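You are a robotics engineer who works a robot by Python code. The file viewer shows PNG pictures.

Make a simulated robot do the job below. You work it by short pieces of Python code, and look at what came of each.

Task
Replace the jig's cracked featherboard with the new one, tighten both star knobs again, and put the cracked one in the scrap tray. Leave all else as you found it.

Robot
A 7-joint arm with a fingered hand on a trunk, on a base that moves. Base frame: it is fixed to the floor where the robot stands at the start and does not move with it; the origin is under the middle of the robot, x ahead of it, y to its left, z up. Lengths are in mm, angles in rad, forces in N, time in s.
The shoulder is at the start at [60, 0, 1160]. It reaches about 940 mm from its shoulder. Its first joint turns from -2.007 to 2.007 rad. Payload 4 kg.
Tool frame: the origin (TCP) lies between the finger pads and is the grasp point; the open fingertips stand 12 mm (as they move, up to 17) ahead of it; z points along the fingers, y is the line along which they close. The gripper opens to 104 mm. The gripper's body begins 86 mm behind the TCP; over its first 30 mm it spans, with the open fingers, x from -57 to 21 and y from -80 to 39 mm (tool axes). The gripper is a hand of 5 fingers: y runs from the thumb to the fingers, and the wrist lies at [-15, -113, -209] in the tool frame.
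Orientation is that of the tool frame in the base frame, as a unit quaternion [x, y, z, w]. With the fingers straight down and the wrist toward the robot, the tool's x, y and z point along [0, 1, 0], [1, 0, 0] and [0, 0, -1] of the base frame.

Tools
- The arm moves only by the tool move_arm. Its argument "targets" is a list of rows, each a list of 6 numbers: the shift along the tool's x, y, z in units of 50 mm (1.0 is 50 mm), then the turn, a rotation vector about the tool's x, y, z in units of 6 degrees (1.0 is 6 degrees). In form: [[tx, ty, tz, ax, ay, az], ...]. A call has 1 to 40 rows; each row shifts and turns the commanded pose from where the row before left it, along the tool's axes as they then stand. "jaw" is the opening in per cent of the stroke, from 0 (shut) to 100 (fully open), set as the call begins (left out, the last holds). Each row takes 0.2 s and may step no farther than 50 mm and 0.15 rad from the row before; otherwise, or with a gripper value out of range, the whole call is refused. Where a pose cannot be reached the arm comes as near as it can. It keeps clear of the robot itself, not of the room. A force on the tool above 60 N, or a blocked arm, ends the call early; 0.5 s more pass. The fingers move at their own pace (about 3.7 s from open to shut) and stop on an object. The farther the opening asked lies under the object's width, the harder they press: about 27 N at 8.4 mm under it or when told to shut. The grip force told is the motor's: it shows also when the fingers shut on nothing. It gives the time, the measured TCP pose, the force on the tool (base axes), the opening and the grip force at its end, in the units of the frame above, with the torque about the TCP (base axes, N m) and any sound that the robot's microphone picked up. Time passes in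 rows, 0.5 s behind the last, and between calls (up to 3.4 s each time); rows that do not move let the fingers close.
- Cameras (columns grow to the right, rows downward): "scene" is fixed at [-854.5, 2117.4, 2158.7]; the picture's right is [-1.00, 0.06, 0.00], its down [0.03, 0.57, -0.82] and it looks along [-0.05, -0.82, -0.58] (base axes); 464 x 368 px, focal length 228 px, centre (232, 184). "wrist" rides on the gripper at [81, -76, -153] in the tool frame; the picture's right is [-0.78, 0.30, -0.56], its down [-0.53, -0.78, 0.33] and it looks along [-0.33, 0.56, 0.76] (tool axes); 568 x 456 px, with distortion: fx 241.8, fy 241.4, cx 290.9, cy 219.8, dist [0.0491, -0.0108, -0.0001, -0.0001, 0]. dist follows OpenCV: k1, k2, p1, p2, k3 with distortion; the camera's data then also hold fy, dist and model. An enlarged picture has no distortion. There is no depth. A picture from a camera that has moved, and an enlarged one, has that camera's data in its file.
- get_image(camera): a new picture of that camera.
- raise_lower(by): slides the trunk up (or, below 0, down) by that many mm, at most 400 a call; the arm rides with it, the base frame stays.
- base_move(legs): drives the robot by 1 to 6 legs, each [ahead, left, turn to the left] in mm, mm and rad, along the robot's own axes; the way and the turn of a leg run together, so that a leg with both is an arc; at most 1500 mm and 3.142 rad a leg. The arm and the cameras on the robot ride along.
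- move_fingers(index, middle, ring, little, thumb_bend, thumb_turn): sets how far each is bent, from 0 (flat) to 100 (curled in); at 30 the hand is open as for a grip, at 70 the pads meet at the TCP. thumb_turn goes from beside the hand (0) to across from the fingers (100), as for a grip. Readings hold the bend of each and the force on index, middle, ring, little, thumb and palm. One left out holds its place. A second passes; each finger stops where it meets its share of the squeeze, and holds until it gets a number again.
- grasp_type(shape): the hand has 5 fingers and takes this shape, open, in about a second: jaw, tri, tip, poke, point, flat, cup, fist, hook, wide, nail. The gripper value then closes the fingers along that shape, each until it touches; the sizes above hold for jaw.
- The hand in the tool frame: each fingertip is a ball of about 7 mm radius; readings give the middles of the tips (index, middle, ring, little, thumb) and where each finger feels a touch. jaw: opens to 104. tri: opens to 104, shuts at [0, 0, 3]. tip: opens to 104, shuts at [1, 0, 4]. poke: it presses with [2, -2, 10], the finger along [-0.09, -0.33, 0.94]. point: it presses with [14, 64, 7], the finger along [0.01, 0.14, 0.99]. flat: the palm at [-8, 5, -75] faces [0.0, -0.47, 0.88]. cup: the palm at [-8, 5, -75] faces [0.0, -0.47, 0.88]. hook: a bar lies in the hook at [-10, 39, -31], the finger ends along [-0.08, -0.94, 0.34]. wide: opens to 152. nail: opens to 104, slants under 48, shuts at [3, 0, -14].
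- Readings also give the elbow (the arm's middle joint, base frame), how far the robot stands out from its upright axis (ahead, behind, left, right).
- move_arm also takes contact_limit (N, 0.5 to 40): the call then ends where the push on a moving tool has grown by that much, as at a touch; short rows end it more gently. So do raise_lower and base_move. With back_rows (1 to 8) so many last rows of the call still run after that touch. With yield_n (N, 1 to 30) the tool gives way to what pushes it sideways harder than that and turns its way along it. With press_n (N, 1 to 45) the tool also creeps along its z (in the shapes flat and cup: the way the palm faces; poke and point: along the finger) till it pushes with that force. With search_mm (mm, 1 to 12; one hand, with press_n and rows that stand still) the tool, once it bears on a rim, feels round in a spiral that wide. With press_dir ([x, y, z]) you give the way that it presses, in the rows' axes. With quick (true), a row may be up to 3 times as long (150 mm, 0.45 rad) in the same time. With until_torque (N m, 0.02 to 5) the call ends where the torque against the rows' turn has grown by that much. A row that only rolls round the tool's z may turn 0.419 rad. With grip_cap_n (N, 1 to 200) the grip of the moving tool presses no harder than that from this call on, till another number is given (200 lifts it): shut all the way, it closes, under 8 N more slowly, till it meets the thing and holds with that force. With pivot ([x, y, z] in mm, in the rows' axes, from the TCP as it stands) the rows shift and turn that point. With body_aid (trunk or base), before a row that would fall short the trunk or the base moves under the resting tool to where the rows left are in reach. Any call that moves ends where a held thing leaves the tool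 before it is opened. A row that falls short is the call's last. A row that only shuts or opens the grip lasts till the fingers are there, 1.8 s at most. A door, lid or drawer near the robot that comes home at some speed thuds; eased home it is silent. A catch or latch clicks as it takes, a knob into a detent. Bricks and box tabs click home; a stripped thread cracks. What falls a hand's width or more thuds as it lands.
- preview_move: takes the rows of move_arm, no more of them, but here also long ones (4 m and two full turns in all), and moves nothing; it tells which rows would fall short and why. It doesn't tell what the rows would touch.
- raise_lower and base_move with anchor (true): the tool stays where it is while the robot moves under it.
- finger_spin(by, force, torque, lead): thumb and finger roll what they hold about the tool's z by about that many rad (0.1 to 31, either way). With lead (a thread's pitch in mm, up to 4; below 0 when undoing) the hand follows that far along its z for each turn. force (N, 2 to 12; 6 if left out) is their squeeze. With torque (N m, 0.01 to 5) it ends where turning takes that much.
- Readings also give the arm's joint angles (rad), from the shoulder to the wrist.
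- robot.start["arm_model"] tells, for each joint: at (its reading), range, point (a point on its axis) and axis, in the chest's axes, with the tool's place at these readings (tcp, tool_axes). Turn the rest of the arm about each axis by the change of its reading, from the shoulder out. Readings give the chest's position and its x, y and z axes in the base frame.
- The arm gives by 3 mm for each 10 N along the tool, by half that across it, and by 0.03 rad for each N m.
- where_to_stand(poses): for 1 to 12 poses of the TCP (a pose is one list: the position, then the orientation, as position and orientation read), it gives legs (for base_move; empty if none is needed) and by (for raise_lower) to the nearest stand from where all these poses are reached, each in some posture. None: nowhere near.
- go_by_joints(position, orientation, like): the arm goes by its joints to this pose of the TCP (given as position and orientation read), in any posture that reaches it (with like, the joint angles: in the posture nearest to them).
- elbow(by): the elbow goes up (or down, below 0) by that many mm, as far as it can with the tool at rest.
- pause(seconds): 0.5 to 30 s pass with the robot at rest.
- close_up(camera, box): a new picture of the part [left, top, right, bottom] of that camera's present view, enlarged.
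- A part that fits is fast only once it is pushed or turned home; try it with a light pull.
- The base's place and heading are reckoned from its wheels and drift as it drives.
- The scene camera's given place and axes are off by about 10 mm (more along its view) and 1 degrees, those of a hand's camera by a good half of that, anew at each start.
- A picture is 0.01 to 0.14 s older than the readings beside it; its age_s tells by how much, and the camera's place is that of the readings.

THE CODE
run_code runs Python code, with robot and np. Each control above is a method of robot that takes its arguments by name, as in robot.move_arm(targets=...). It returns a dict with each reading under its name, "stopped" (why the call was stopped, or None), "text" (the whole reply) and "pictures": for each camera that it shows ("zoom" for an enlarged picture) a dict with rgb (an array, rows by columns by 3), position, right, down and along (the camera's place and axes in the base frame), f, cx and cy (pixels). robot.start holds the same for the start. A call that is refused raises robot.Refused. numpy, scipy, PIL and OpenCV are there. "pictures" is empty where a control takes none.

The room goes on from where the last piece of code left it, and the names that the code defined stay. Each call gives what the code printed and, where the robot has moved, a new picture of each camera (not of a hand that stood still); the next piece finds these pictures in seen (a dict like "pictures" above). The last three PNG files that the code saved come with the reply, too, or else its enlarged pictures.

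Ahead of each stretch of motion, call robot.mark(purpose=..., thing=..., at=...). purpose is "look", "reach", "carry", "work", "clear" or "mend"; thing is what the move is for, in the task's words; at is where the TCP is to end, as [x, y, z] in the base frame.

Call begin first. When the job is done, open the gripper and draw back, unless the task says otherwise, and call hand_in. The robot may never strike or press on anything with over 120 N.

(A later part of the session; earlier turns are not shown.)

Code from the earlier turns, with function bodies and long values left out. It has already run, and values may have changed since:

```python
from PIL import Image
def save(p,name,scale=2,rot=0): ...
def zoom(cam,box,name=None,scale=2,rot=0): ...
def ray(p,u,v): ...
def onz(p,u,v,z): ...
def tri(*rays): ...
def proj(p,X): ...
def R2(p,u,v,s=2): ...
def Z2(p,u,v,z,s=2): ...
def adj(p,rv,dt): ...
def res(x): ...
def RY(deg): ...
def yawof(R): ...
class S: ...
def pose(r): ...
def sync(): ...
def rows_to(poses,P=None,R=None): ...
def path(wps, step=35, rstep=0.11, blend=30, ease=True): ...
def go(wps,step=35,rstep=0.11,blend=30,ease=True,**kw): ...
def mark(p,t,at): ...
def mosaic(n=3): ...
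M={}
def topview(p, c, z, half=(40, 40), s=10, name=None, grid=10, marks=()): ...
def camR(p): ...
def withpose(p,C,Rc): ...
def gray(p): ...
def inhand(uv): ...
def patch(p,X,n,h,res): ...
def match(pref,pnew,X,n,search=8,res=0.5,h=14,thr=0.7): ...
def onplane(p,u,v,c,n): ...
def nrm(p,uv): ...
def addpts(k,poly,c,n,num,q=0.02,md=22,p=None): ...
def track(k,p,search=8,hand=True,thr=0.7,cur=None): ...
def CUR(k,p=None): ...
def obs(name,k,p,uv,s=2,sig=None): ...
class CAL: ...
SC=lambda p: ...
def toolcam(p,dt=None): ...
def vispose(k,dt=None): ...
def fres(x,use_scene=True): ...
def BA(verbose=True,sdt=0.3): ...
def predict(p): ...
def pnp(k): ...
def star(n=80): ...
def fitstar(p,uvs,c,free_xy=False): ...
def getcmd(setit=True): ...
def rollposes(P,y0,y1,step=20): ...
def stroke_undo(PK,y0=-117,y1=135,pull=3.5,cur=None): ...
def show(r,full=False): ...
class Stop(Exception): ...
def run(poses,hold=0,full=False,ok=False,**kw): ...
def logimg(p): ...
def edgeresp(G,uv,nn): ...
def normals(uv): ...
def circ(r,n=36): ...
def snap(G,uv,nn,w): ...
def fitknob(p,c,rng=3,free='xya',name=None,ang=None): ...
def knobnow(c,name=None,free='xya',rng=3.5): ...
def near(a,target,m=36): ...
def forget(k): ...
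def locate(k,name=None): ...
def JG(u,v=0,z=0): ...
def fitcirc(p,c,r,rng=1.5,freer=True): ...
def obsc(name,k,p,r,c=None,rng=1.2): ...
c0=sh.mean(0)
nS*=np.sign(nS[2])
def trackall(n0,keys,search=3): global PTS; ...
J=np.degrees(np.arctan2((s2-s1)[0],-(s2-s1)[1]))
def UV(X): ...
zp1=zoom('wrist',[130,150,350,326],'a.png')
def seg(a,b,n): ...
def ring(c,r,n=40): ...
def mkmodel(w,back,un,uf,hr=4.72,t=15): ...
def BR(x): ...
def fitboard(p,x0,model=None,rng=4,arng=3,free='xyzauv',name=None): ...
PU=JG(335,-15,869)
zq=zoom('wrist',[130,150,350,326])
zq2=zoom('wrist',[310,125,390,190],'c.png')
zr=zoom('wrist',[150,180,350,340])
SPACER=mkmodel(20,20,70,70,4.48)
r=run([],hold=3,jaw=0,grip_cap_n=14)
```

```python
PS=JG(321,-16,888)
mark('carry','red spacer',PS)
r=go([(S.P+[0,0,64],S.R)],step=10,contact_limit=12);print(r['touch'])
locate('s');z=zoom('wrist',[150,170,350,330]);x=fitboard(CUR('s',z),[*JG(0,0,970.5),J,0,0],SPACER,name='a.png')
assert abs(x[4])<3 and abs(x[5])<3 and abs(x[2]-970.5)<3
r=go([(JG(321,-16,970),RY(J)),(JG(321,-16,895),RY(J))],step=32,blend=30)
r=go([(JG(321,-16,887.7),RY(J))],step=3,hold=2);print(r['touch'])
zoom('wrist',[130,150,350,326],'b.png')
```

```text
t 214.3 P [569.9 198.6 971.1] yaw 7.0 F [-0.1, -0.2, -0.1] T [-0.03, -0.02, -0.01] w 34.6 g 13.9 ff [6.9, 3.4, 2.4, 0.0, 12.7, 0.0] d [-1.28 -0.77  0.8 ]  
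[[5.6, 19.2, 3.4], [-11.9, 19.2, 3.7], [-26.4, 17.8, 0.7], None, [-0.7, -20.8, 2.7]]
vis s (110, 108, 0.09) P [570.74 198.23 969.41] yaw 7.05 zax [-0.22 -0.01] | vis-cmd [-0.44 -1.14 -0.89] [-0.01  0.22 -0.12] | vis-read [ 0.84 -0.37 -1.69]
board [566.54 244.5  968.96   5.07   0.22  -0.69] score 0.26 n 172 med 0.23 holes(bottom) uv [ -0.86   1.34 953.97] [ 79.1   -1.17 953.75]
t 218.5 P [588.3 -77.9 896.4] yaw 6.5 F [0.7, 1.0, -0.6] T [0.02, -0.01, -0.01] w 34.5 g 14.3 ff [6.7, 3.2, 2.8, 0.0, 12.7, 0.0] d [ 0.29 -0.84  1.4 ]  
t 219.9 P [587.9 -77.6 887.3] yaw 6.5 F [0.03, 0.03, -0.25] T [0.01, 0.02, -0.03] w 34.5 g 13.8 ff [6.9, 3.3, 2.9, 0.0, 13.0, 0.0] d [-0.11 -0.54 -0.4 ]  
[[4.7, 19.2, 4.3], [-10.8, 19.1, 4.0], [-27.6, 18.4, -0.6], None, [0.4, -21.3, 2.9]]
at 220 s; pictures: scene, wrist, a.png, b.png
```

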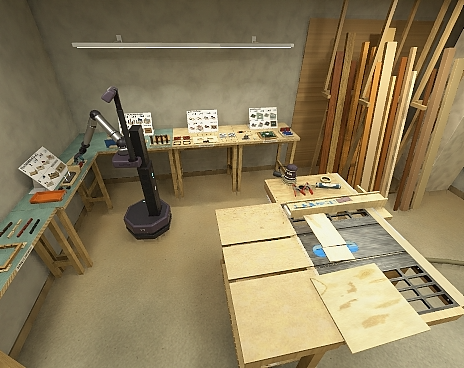

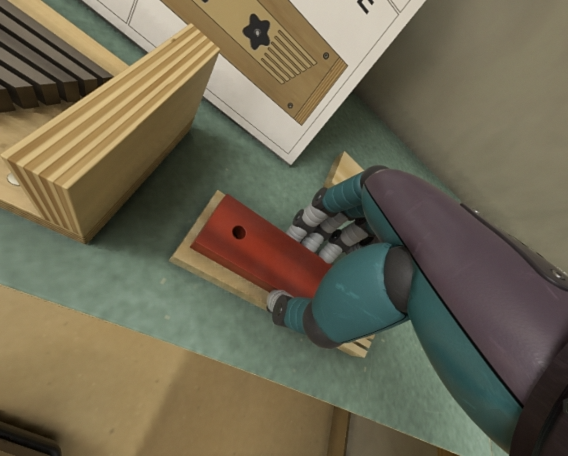

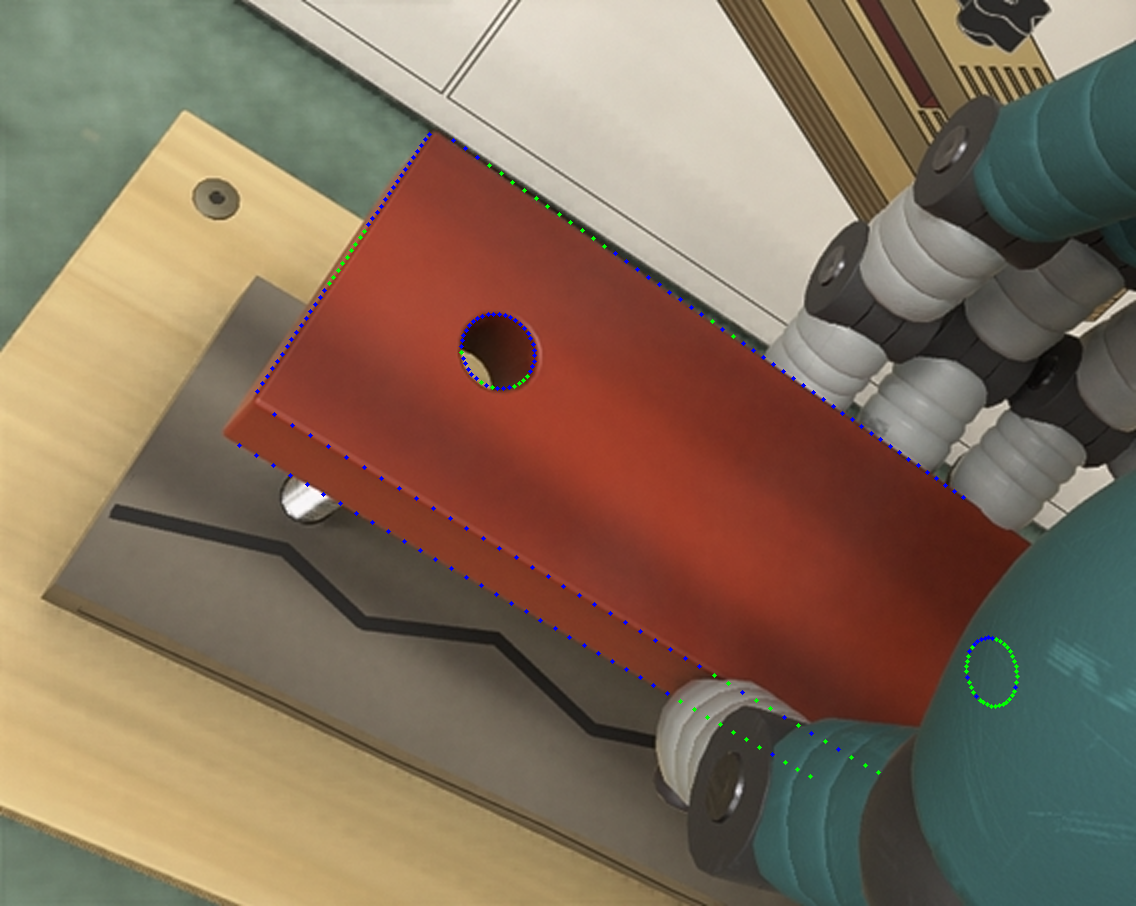

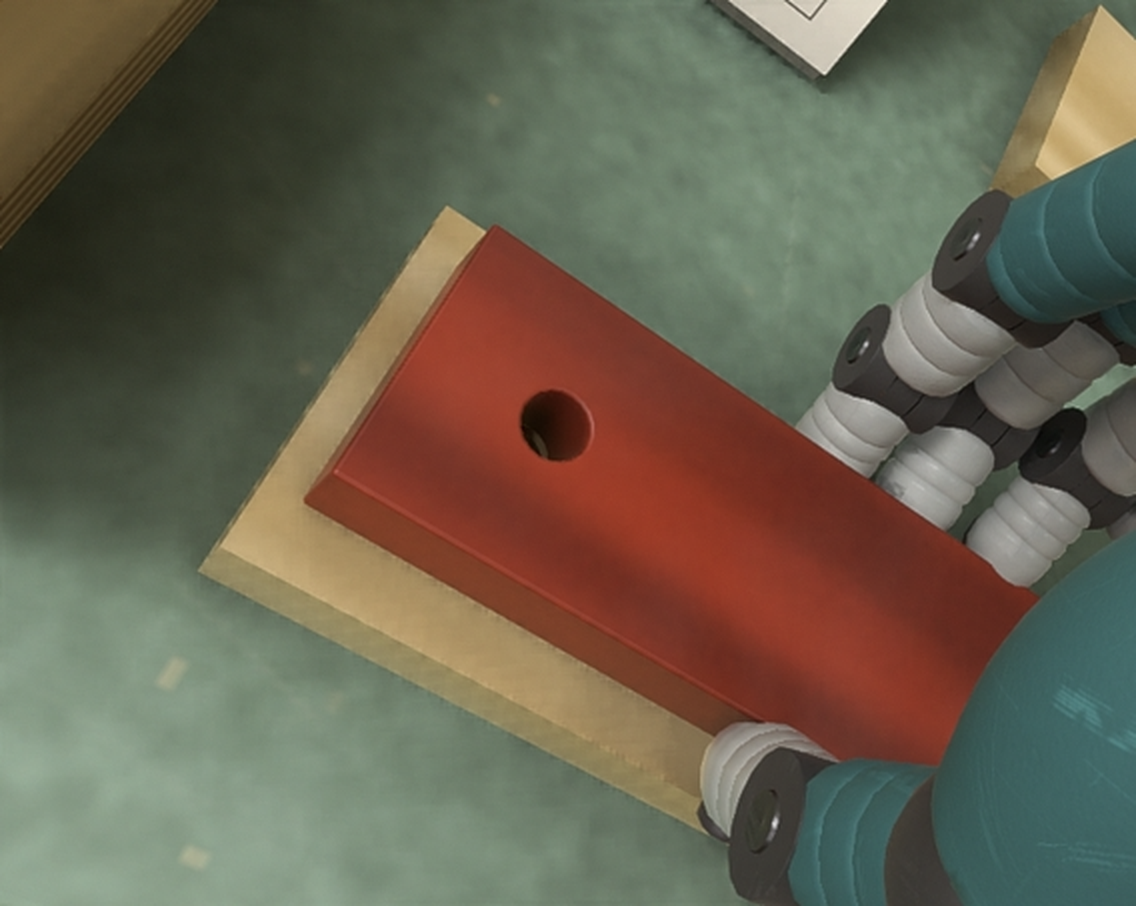

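```python
mark('clear','red spacer',JG(321,-16,965))
r=run([],hold=1,jaw=58)
locate('t');zt=zoom('wrist',[150,170,350,330]);XS=fitboard(CUR('t',zt),[*JG(276,-16,888.5),J-1.5,0,0],SPACER,free='xya')
mark('reach','cracked featherboard',JG(60,0,890.5))
r=go([(JG(321,-16,968),RY(J)),(JG(60,0,975)+[0.5,1,0],RY(J)),(JG(60,0,930)+[0.5,1,0],RY(J))],step=35,blend=30,jaw=70)
locate('u');zu=zoom('wrist',[130,170,350,346]);x=fitboard(CUR('u',zu),[*JG(0,0,891.5),J,0,0],free='xya',name='c.png')
a=topview(CUR('a'),(605,465),896,half=(150,100),s=3,name='a.png',grid=20)
b=topview(CUR('i'),(605,465),896,half=(150,100),s=3,name='b.png',grid=20)
Image.fromarray(np.hstack([np.array(Image.open('a.png')),np.array(Image.open('b.png'))])).save('b.png')
import os;os.remove('a.png')
```

```text
t 221.1 P [587.7 -77.6 887.2] yaw 6.5 F [0.12, -0.31, -0.08] T [0.0, 0.02, 0.01] w 60.1 g 0.1 ff [0.0, 0.0, 0.0, 0.0, 0.0, 0.1] d [-0.31 -0.54 -0.5 ]  
vis t (16, 5, 3.84) P [582.97 -75.92 892.37] yaw 6.78 zax [ 6.2  -0.33] | vis-cmd [-5.04  1.14  4.67] [-0.32 -6.22 -0.15] | vis-read [-4.73  1.68  5.17]
board [580.15 -29.18 888.5    4.34   0.     0.  ] score 0.20 n 99 med 0.50 holes(bottom) uv [272.52 -18.08 873.5 ] [352.44 -21.61 873.5 ]
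t 225.0 P [573.  185.6 930.6] yaw 6.5 F [-0.8, 0.1, 0.1] T [-0.02, -0.01, -0.03] w 73.2 g 0.0 ff [0.0, 0.0, 0.1, 0.0, 0.1, 0.1] d [-0.18  0.62  0.6 ]  
vis u (76, 74, 0.11) P [573.52 185.19 930.15] yaw 6.57 zax [-0.25 -0.08] | vis-cmd [0.34 0.22 0.15] [-0.08  0.25 -0.3 ] | vis-read [ 0.52 -0.41 -0.45]
board [565.5  243.61 891.5    6.83   0.     0.  ] score 0.29 n 203 med 0.24 holes(bottom) uv [ -0.06   0.01 876.5 ] [ 79.94  -0.04 876.5 ]
at 225 s; pictures: scene, wrist, c.png, b.png
```

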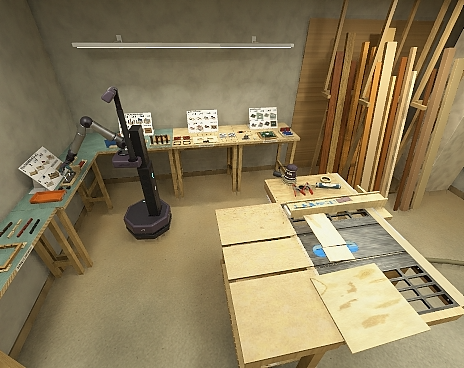

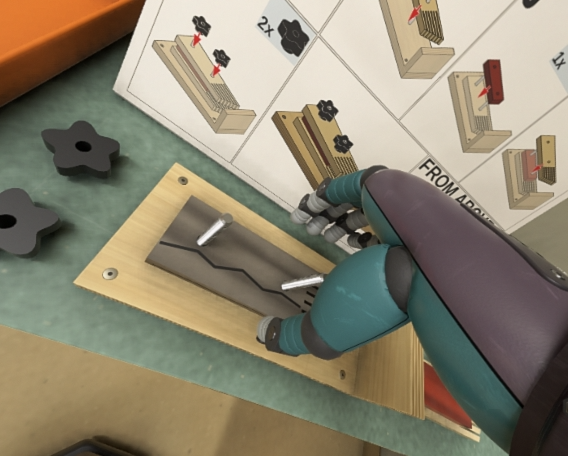

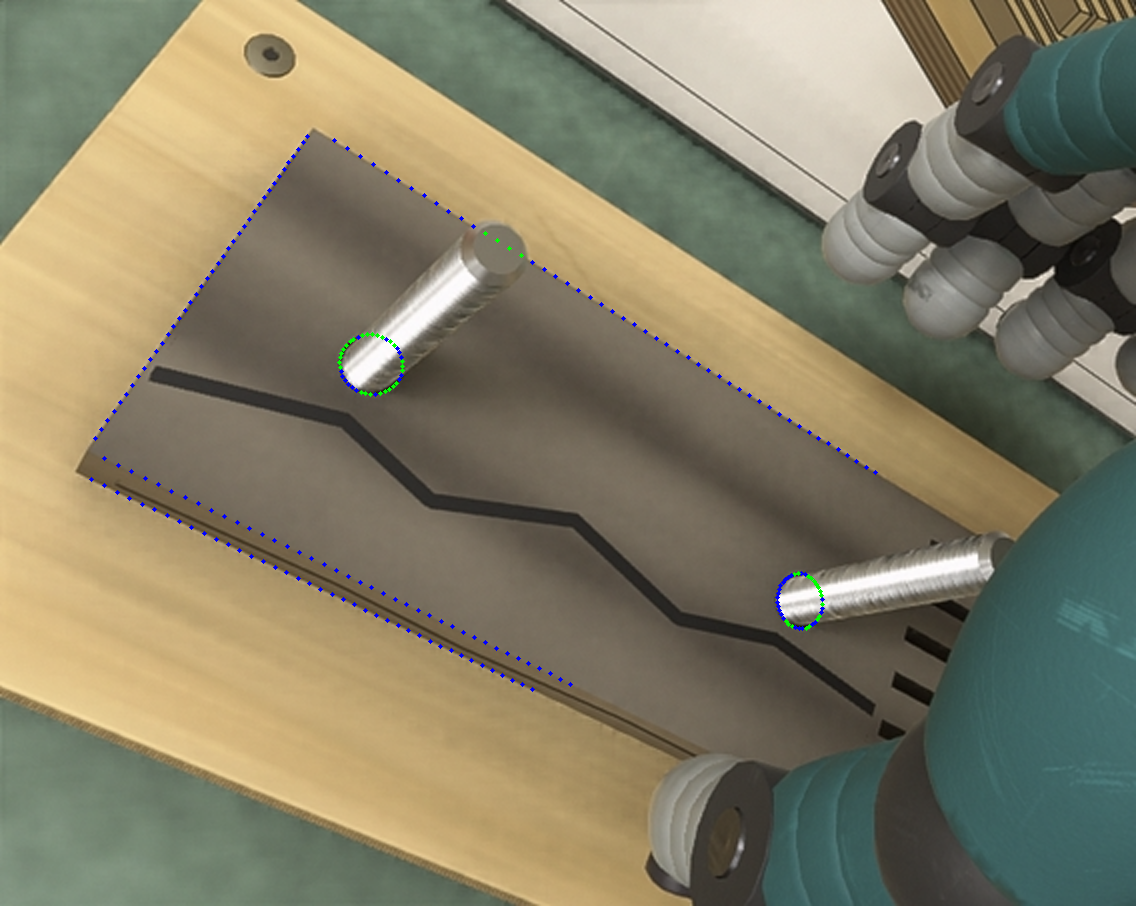

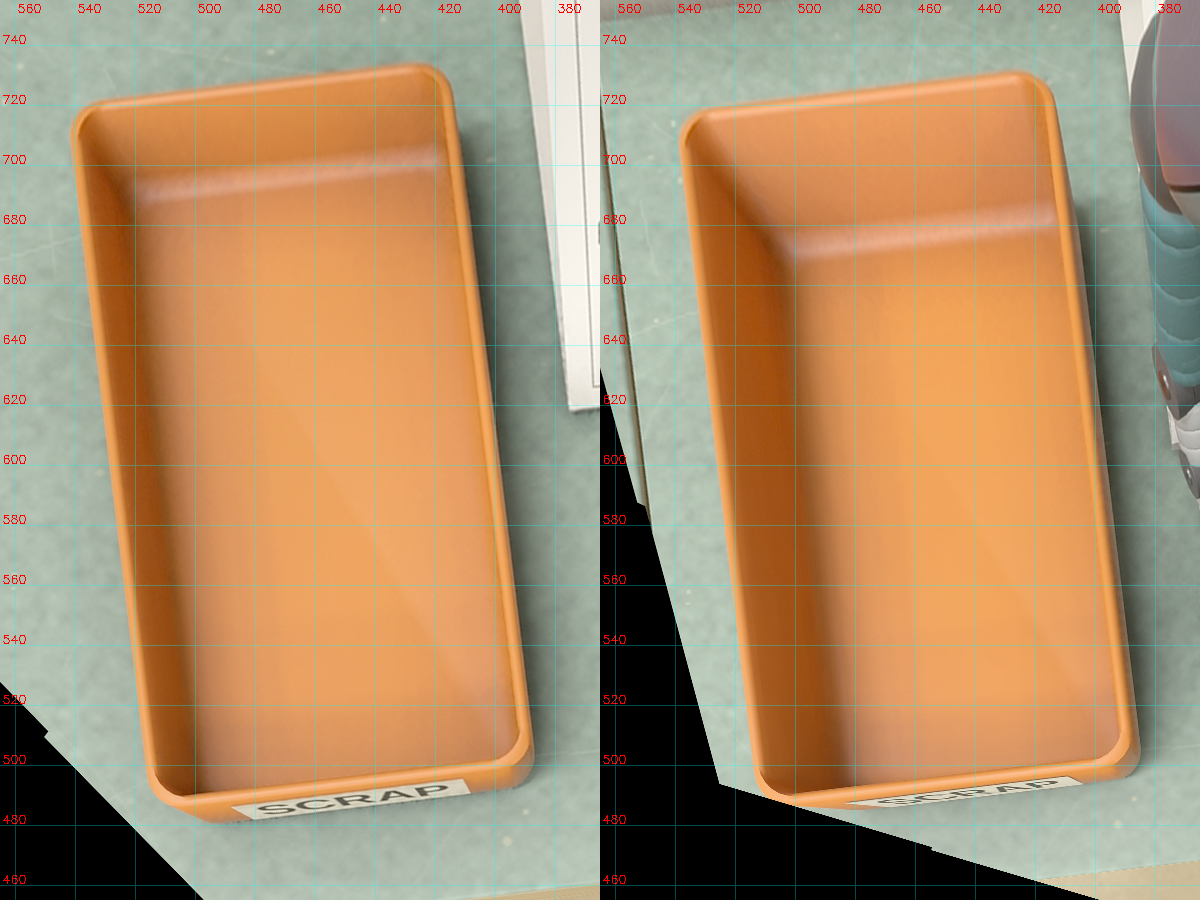

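```python
forget('t');XS=fitboard(withpose(zt,*predict(zt)),[*JG(276,-16,888.5),J-1.5,0,0],SPACER,free='xya')
r=go([(JG(60,0,890.7)+[0.2,0.8,0],RY(J+0.2))],step=15)
locate('v')
r=run([],hold=3,jaw=0,grip_cap_n=15);print(r['touch'],r['fingertips'])
assert r['grip_force']>10 and 45<r['width']<56
mark('carry','cracked featherboard',[598,465,876])
r=go([(S.P+[0,0,79],S.R)],step=10,contact_limit=12);print(r['touch'])
locate('v');z=zoom('wrist',[130,150,350,326]);xc=fitboard(CUR('v',z),[*JG(0,0,970.5),J,0,0],name='a.png')
```

```text
board [582.12 -31.41 888.5    5.18   0.     0.  ] score 0.28 n 131 med 0.26 holes(bottom) uv [274.97 -16.39 873.5 ] [354.94 -18.74 873.5 ]
t 226.7 P [573.  184.7 891.2] yaw 6.5 F [-0.4, -0.4, -1.1] T [0.03, 0.04, 0.0] w 73.2 g 0.1 ff [0.0, 0.0, 0.1, 0.0, 0.0, 0.0] d [ 0.12 -0.08  0.5 ]  
vis v (58, 56, 0.15) P [572.71 183.62 891.51] yaw 6.57 zax [-0.24 -0.06] | vis-cmd [-0.17 -1.16  0.81] [-0.06  0.24 -0.5 ] | vis-read [-0.29 -1.08  0.31]
t 228.4 P [573.1 184.9 890.7] yaw 6.7 F [0.18, 0.07, -0.06] T [0.03, 0.02, 0.05] w 50.3 g 15.2 ff [7.9, 4.7, 2.0, 0.1, 14.5, 0.0] d [0.22 0.12 0.  ]  
[[6.3, 26.4, 2.9], [-9.9, 27.5, 4.3], [-27.8, 27.2, -0.6], None, [1.3, -28.8, 2.7]] [[5.4, 31.9, 4.0], [-11.1, 32.0, 3.3], [-27.4, 31.9, -0.2], [-42.4, 43.7, -12.1], [1.0, -34.1, 2.2]]
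t 232.3 P [572.3 185.5 969. ] yaw 6.6 F [0.4, 0.2, 0.2] T [0.0, -0.01, 0.0] w 50.1 g 15.2 ff [8.0, 4.6, 2.3, 0.0, 15.0, 0.0] d [-0.58  0.72 -0.7 ]  
[[5.5, 26.4, 3.9], [-10.7, 26.2, 3.7], [-28.2, 27.8, -0.6], None, [0.3, -29.1, 2.6]]
vis v (106, 102, 0.1) P [571.91 183.95 968.19] yaw 6.57 zax [-0.26 -0.09] | vis-cmd [-0.97 -0.83 -1.51] [-0.09  0.26 -0.5 ] | vis-read [-0.39 -1.55 -0.81]
board [565.73 243.87 968.32   5.55  -0.51  -0.31] score 0.29 n 249 med 0.23 holes(bottom) uv [ -0.14   0.34 953.32] [ 79.83  -1.5  954.07]
at 232 s; pictures: scene, wrist, a.png
```

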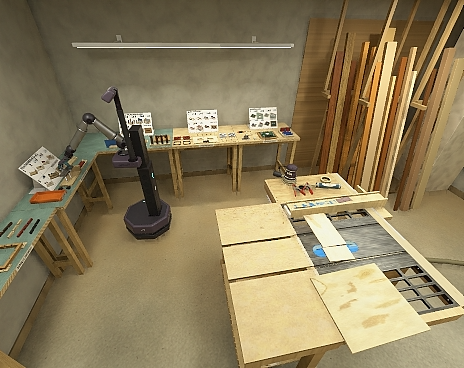

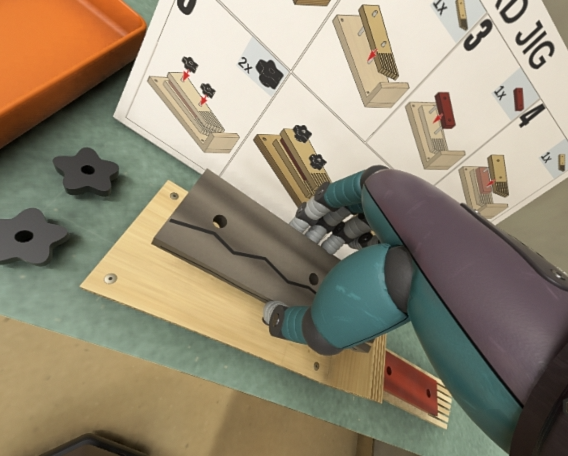

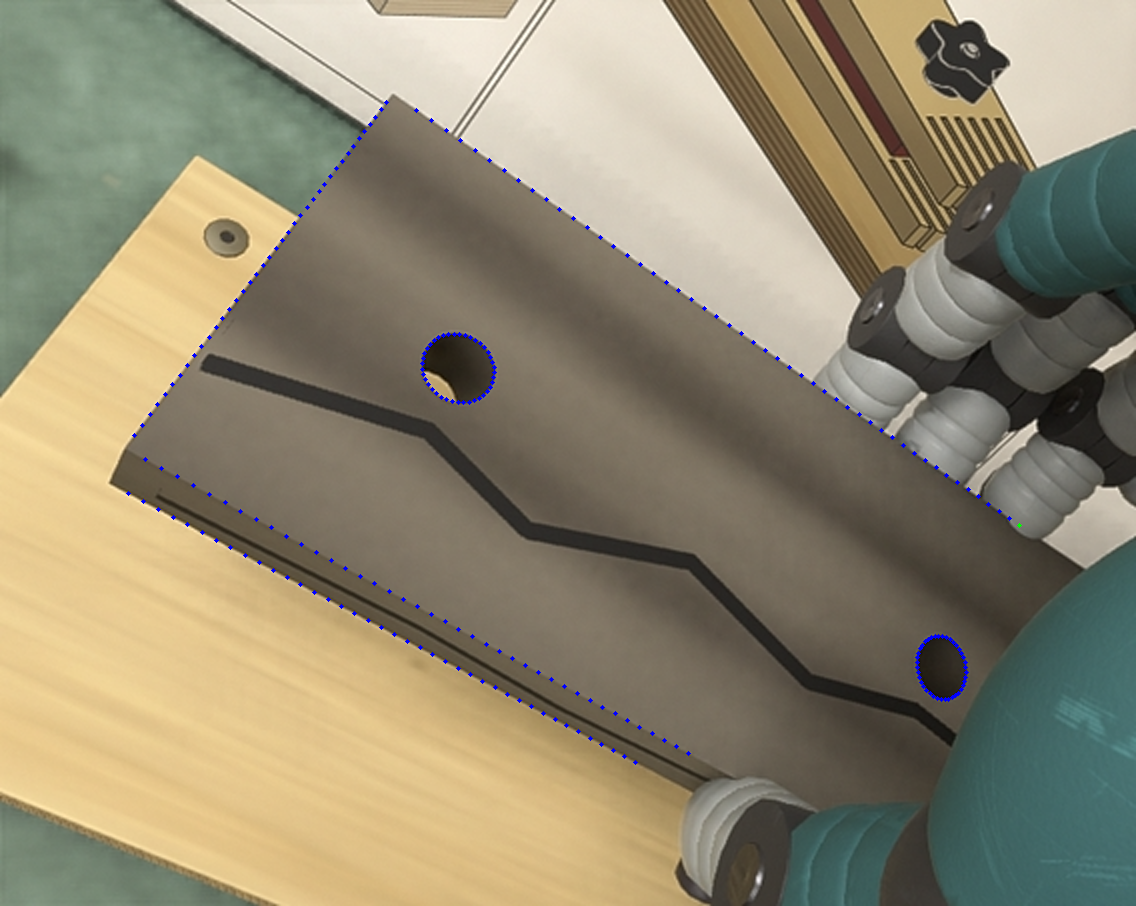

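```python
PT=np.array([598.5,465.0])
ps=path([([520,400,972],RY(68)),([*PT,950],RY(97.5)),([*PT,915],RY(97.5))],step=28,rstep=0.12,blend=60)
pts=np.array([[85,28,15],[85,-28,15],[-111,28,15],[-87,-28,15],[-58,74,-30],[24,74,-30],[-58,-80,-100],[-58,39,-100],[-75,-170,-200]])
def sheetclear(ps,pts):
    m=1e9
    for P,R in ps:
        X=P+R.apply(pts);d=(X-c0)@nS;u=np.array([UV(x)[0] for x in X]);m=min(m,np.maximum(d,-122-u).min())
    return m
print(len(ps),sheetclear(ps,pts));q=robot.preview_move(targets=rows_to(ps+[(np.array([*PT,875]),RY(97.5))]));print(q['text'])
assert sheetclear(ps,pts)>20 and 'every row' in q['text']
r=run(ps);print(r['joint angles'])
locate('w','a.png');zoom('scene',[22,165,82,215],'b.png')
```

```text
17 28.18251224079657
every row is in reach
fingertips at the last pose, as now bent (base frame): [[588.0, 495.0, 871.0], [605.0, 497.0, 871.0], [622.0, 500.0, 875.0], [636.0, 512.0, 887.0], [603.0, 431.0, 872.0]]
t 236.3 P [598.7 465.1 914. ] yaw 97.2 F [-0.2, -0.6, -0.4] T [0.0, 0.0, 0.01] w 48.9 g 15.3 ff [7.2, 4.7, 1.9, 0.0, 14.0, 0.0] d [ 0.2  0.1 -1. ]  
[-0.274, 1.496, 1.157, 0.621, -0.627, 1.011, -1.063]
vis w (12, 10, 0.64) P [599.65 464.21 914.78] yaw 97.13 zax [-0.76  0.13] | vis-cmd [ 1.15 -0.79 -0.22] [ 0.13  0.76 -0.37] | vis-read [ 0.95 -0.89  0.78]
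at 236 s; pictures: scene, wrist, a.png, b.png
```

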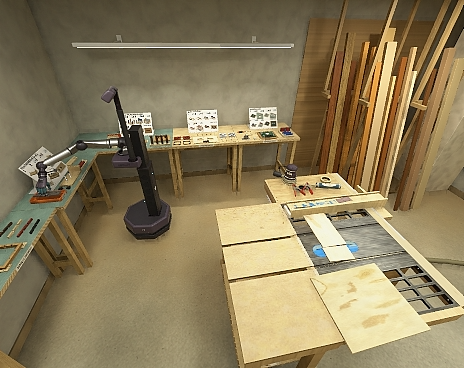

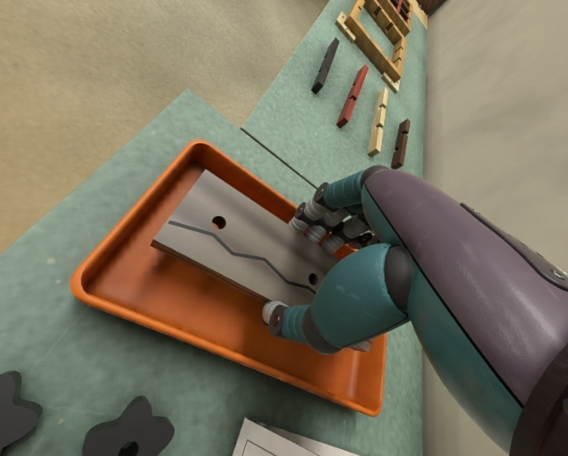

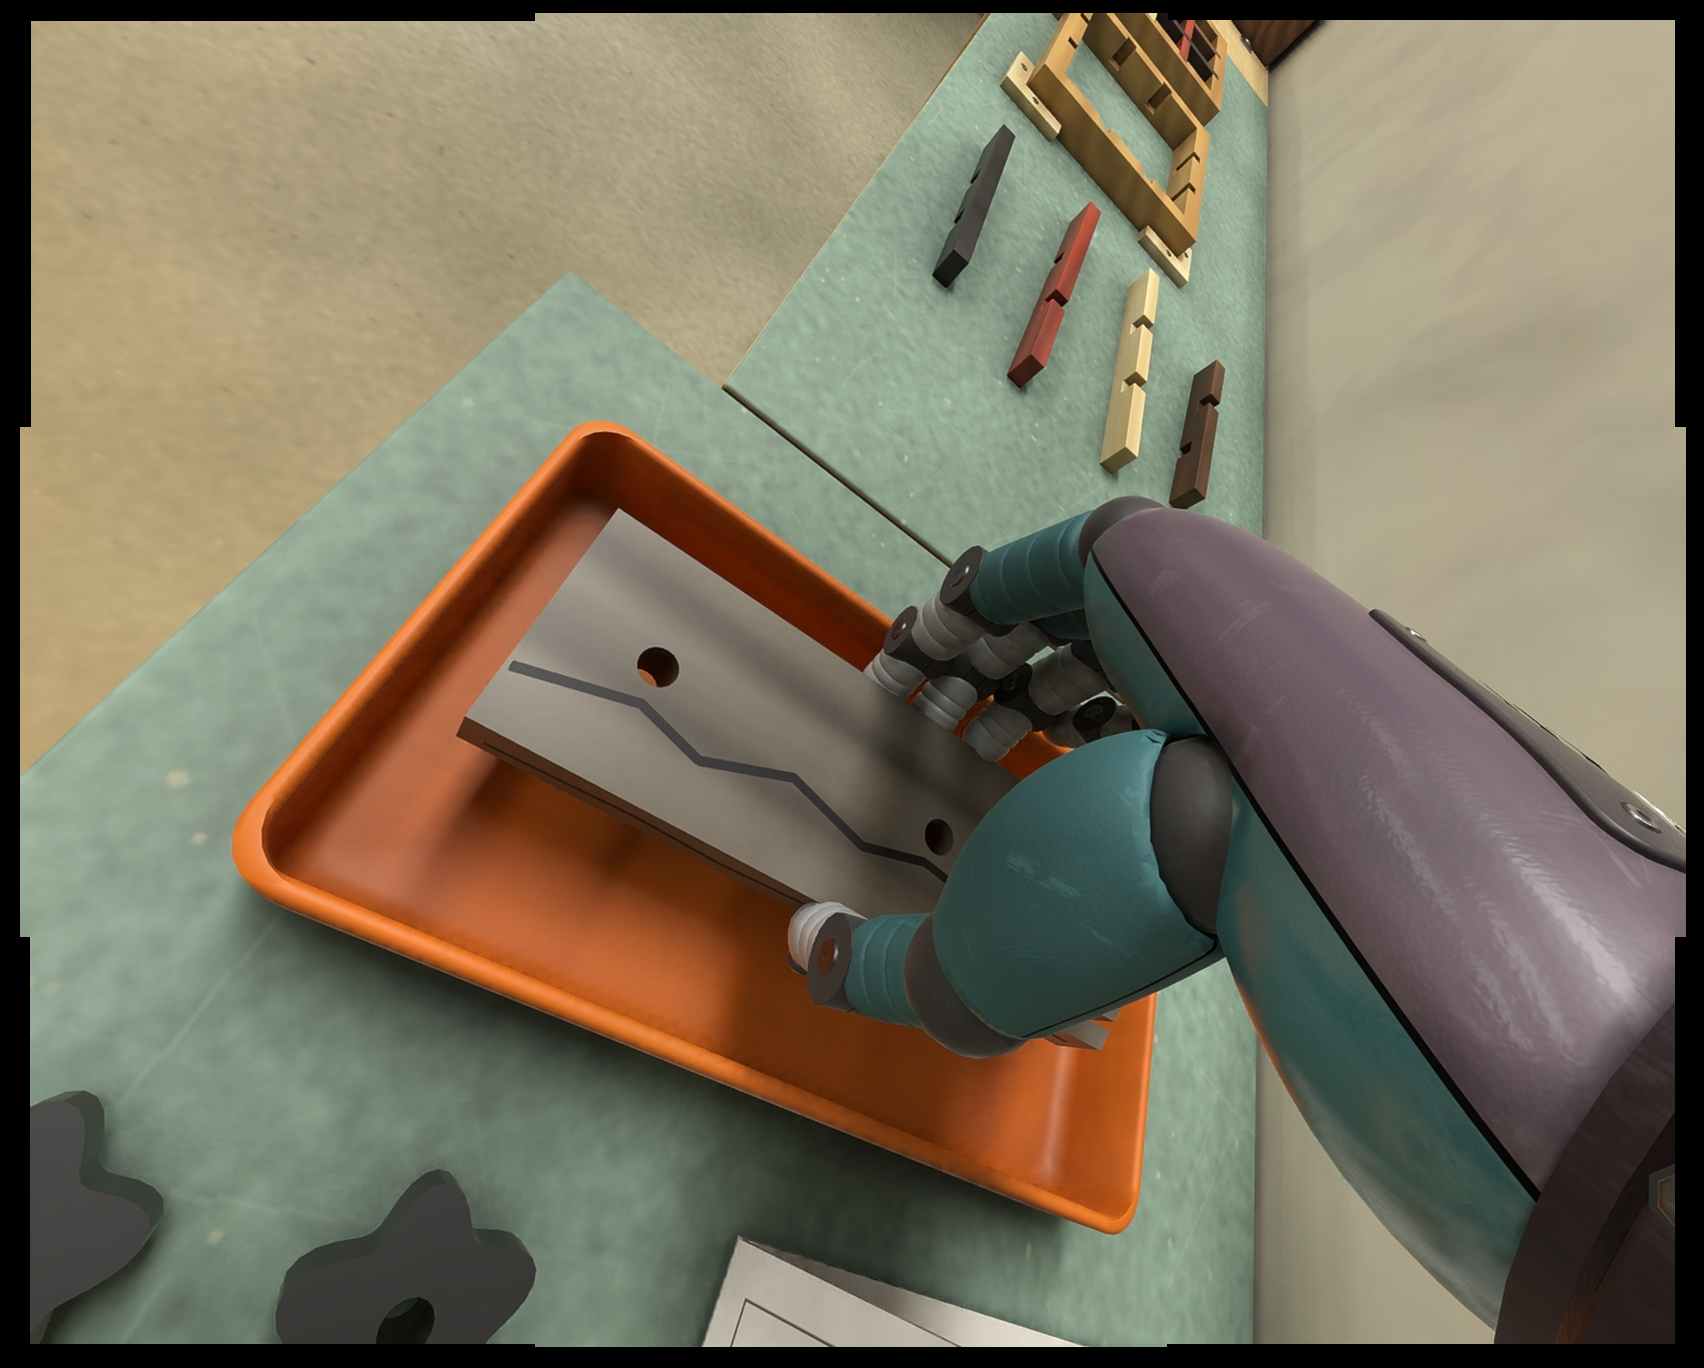

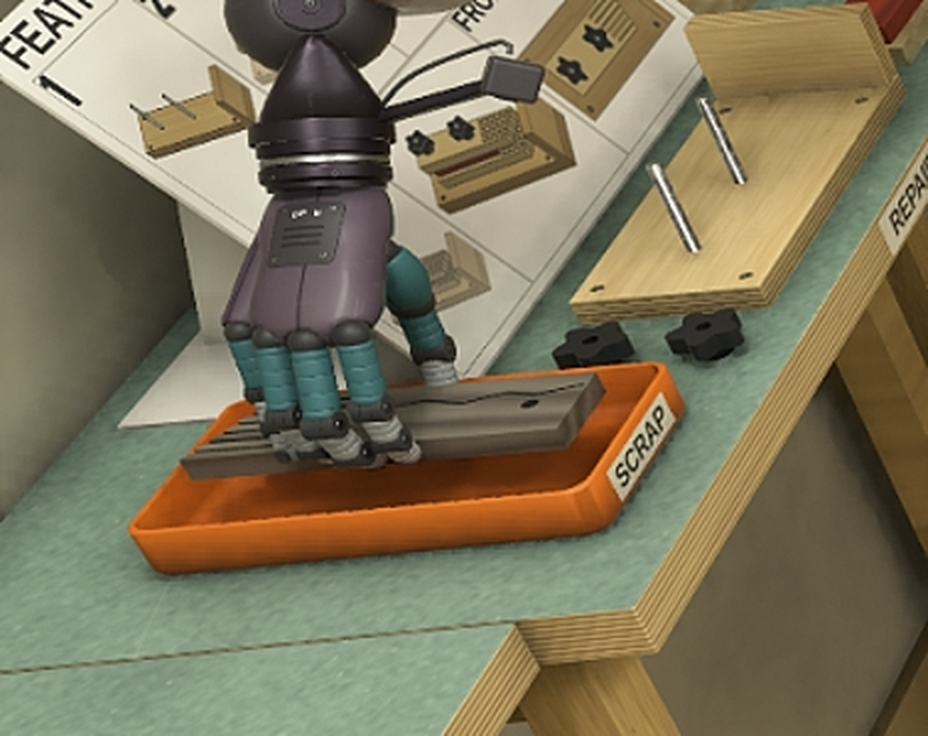

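```python
pw=withpose(M['w'],*predict(M['w']));P,R=pose(S.last);forget('w')
for n,uv in [('finger side',(760,545)),('thumb side',(700,1050)),('back',(432,628)),('tips',(1138,1100))]:
    print(n,R.inv().apply(onz(pw,*uv,892)-P))
r=go([([*PT,884],RY(97.5))],step=10,contact_limit=5)
r=go([([*PT,872],RY(97.5))],step=1.5,ease=False,contact_limit=2,ok=True);print(r['text'])
getcmd()
zoom('wrist',[60,120,400,420],'a.png');zoom('scene',[22,165,82,215],'b.png')
```

```text
finger side [49.33 57.61 21.68]
thumb side [  9.3  -62.8   22.11]
back [100.83 -10.35  21.63]
tips [-129.7   -32.12   22.57]
t 238.4 P [598.4 463.5 882.6] yaw 97.2 F [-0.1, -0.5, -1.2] T [-0.02, 0.02, 0.05] w 48.9 g 15.1 ff [8.1, 4.8, 2.0, 0.1, 14.8, 0.0] d [-0.1 -1.5 -1.4]  
t 240.4 P [597.6 464.8 876.7] yaw 97.2 F [0.0, -0.6, 1.4] T [-0.02, 0.01, 0.0] w 48.9 g 15.2 ff [7.8, 4.7, 1.9, 0.0, 14.9, 0.1] d [-0.9 -0.2  4.7] stopped in row 7: the force on the tool changed by as much as was asked; the commanded pose now lies on the row's line, as far along as the tool got ["stopped in row 7: the force on the tool changed by as much as was asked; the commanded pose now lies on the row's line, as far along as the tool got"]
clock: 240.4
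position: [597.6, 464.8, 876.7]
orientation: [-0.063, 0.998, -0.001, 0.002]
ft_force: [0.0, -0.6, 1.4]
wrist_torque: [-0.02, 0.01, 0.0]
width: 48.9
grip_force: 15.2
shape: jaw
bend: [51.0, 51.0, 51.0, 44.0, 51.0, 100.0]
finger forces: [7.8, 4.7, 1.9, 0.0, 14.9, 0.1]
fingertips: [[5.4, 31.9, 4.0], [-11.1, 32.0, 3.3], [-26.6, 31.8, 1.1], [-42.4, 43.7, -12.1], [1.3, -34.4, 3.5]]
touch: [[5.9, 27.1, 4.1], [-10.8, 27.8, 2.8], [-27.0, 26.3, 1.4], -, [0.7, -29.6, 3.0]]
joint angles: [-0.29, 1.555, 1.141, 0.588, -0.62, 0.977, -1.105]
elbow: [397.8, 102.2, 1165.1]
joints allow a turn about the tool's z of: [2.443, -0.175]
trunk travel left (down, up): [-740.0, 250.0]
robot x, y, heading: [1.3, -2.5, 0.003]
stands out: [685.0, 276.0, 532.0, 276.0]
chest position: [2.5, 3.8, 1159.3]
chest axes: [[1.0, 0.0, -0.0021], [0.0, 1.0, -0.0017], [0.0021, 0.0017, 1.0]]
stopped in row 7: the force on the tool changed by as much as was asked; the commanded pose now lies on the row's line, as far along as the tool got
cmd [598.5  464.41 877.58] yaw 97.33 zax [0.02 0.02] diff to tracked [ 0.   -0.59  5.58] [ 0.02 -0.02 -0.17]
at 240 s; pictures: scene, wrist, a.png, b.png
```

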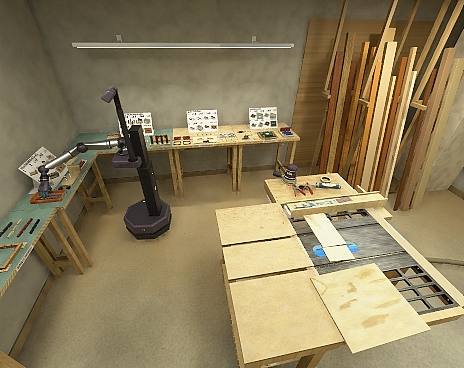

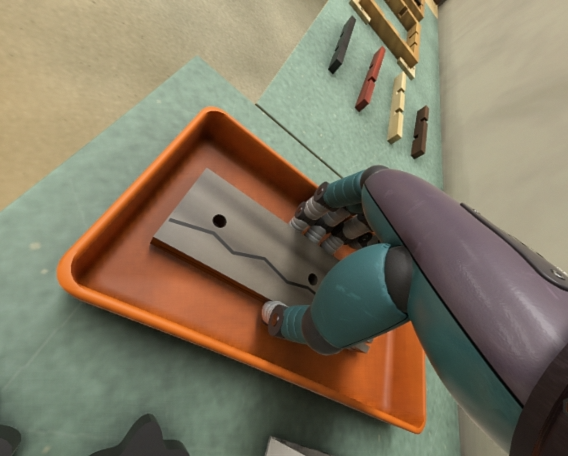

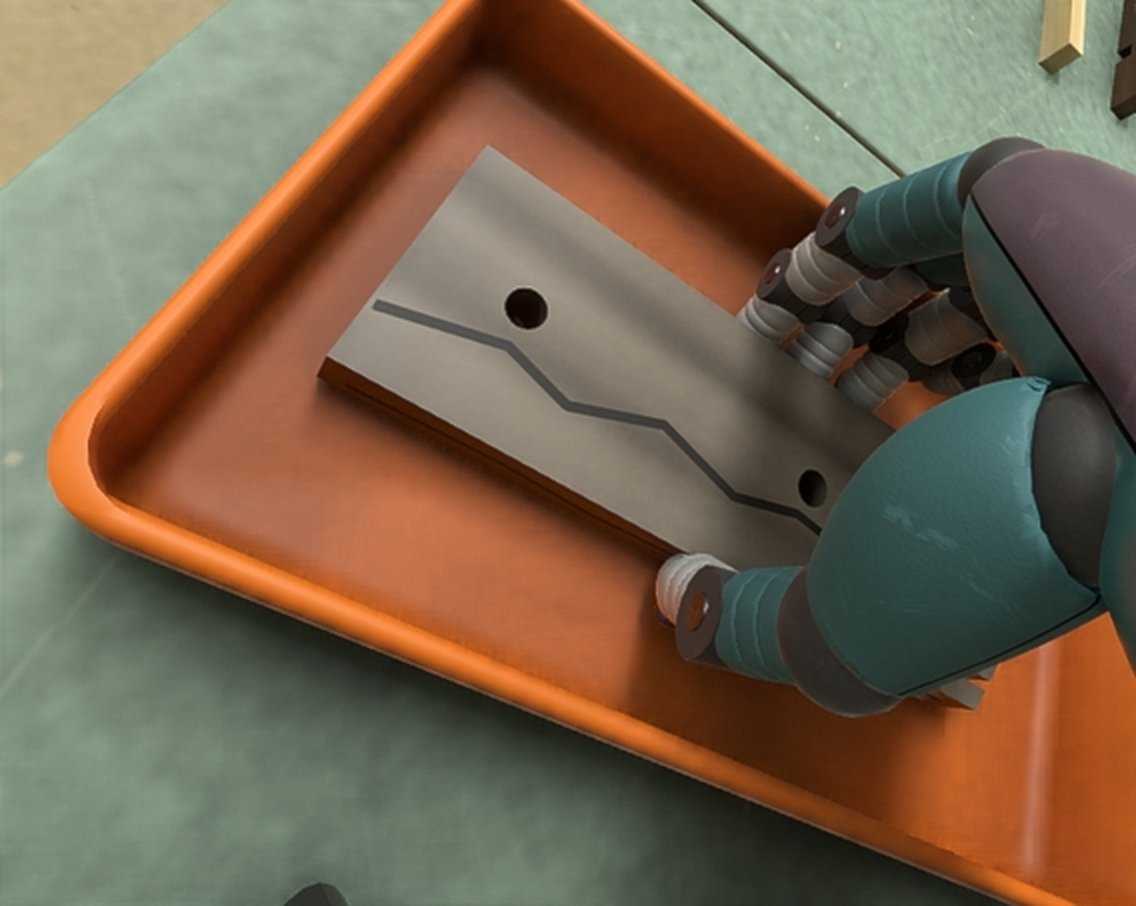

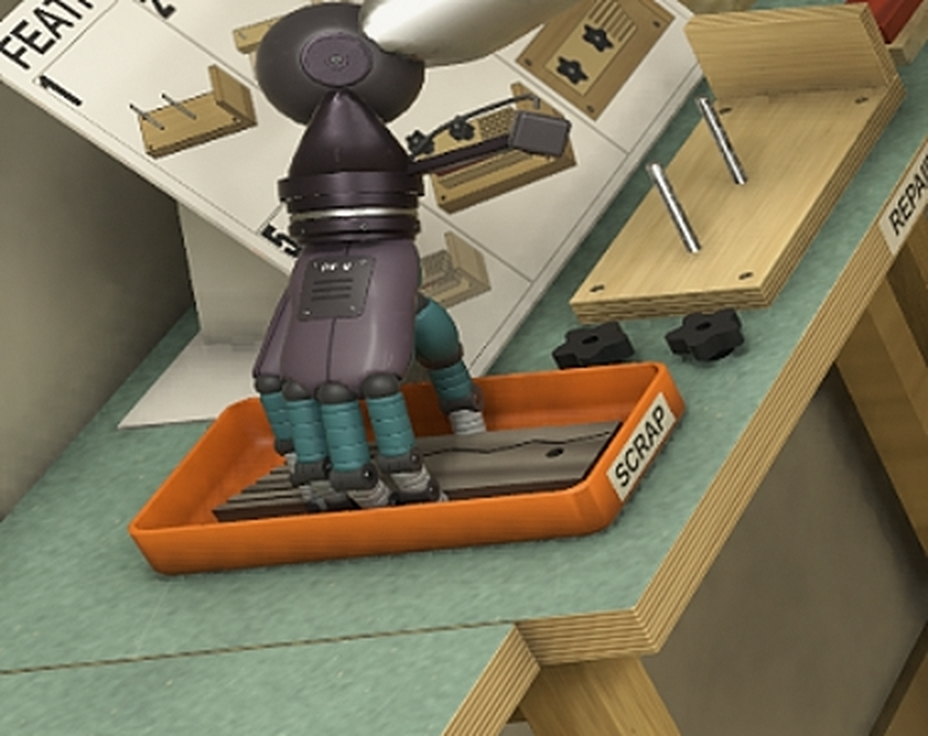

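```python
XN=fitboard(CUR('q',zq2),[730,-110,873.5,2,0,0],mkmodel(28,25,0,15,4.48),free='xya')
PN=np.array(XN[:3])+BR(XN).apply([0,-63,0]);print(PN)
mark('clear','cracked featherboard',[*PT,960])
r=run([],hold=1,jaw=58)
assert r['grip_force']<1
def sheetclear(ps,pts):
    m=1e9
    for P,R in ps:
        X=P+R.apply(pts);d=(X-c0)@nS;u=np.array([UV(x)[0] for x in X]);m=min(m,np.maximum(np.maximum(d,-122-u),u-303).min())
    return m
hp=np.array([[-58,74,-30],[24,74,-30],[14,55,10],[-35,55,10],[-58,-80,-100],[-58,39,-100],[24,39,-100],[-75,-170,-200],[100,-60,-153]])
ps=path([([598.5,464.4,915],RY(97)),([585,440,980],RY(85)),(JG(20,0,985),RY(30)),(JG(310,25,980),RY(8)),([PN[0],PN[1],950],RY(XN[3]+1)),([PN[0],PN[1],915],RY(XN[3]+1))],step=35,rstep=0.135,blend=50)
print(len(ps),sheetclear(ps,hp));q=robot.preview_move(targets=rows_to(ps));print(q['text'])
assert sheetclear(ps,hp)>20 and 'every row' in q['text']
mark('reach','new featherboard',[PN[0],PN[1],872])
r=run(ps);print(r['joint angles'])
zx=zoom('wrist',[130,170,350,346]);XN=fitboard(withpose(zx,*predict(zx)),XN,free='xya',name='a.png')
zoom('scene',[22,140,110,215],'b.png')
```

```text
board [ 730.02 -109.56  873.5     2.01    0.      0.  ] score 0.21 n 158 med 0.25 holes(bottom) uv [370.26 121.1  858.5 ] [449.97 114.33 858.5 ]
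[ 732.23 -172.52  873.5 ]
t 241.7 P [599.  463.  876.8] yaw 97.2 F [-0.05, 0.07, 0.22] T [-0.02, 0.02, 0.01] w 60.4 g 0.1 ff [0.0, 0.0, 0.0, 0.0, 0.0, 0.0] d [ 0.5  -1.41 -0.78]  
26 31.884863226385605
every row is in reach
fingertips at the last pose, as now bent (base frame): [[769.0, -165.0, 911.0], [770.0, -182.0, 911.0], [771.0, -199.0, 914.0], [774.0, -213.0, 927.0], [694.0, -175.0, 912.0]]
t 248.0 P [ 731.6 -172.5  914.4] yaw 2.9 F [0.5, 0.0, -0.8] T [0.04, -0.03, 0.01] w 60.4 g 0.1 ff [0.0, 0.0, 0.1, 0.0, 0.0, 0.1] d [-0.63  0.02 -0.6 ]  
[0.651, 1.157, 0.621, 1.126, -0.581, 0.407, -0.113]
board [ 729.51 -110.37  873.5     2.06    0.      0.  ] score 0.31 n 236 med 0.27 holes(bottom) uv [371.  120.5 858.5] [450.72 113.79 858.5 ]
at 248 s; pictures: scene, wrist, a.png, b.png
```

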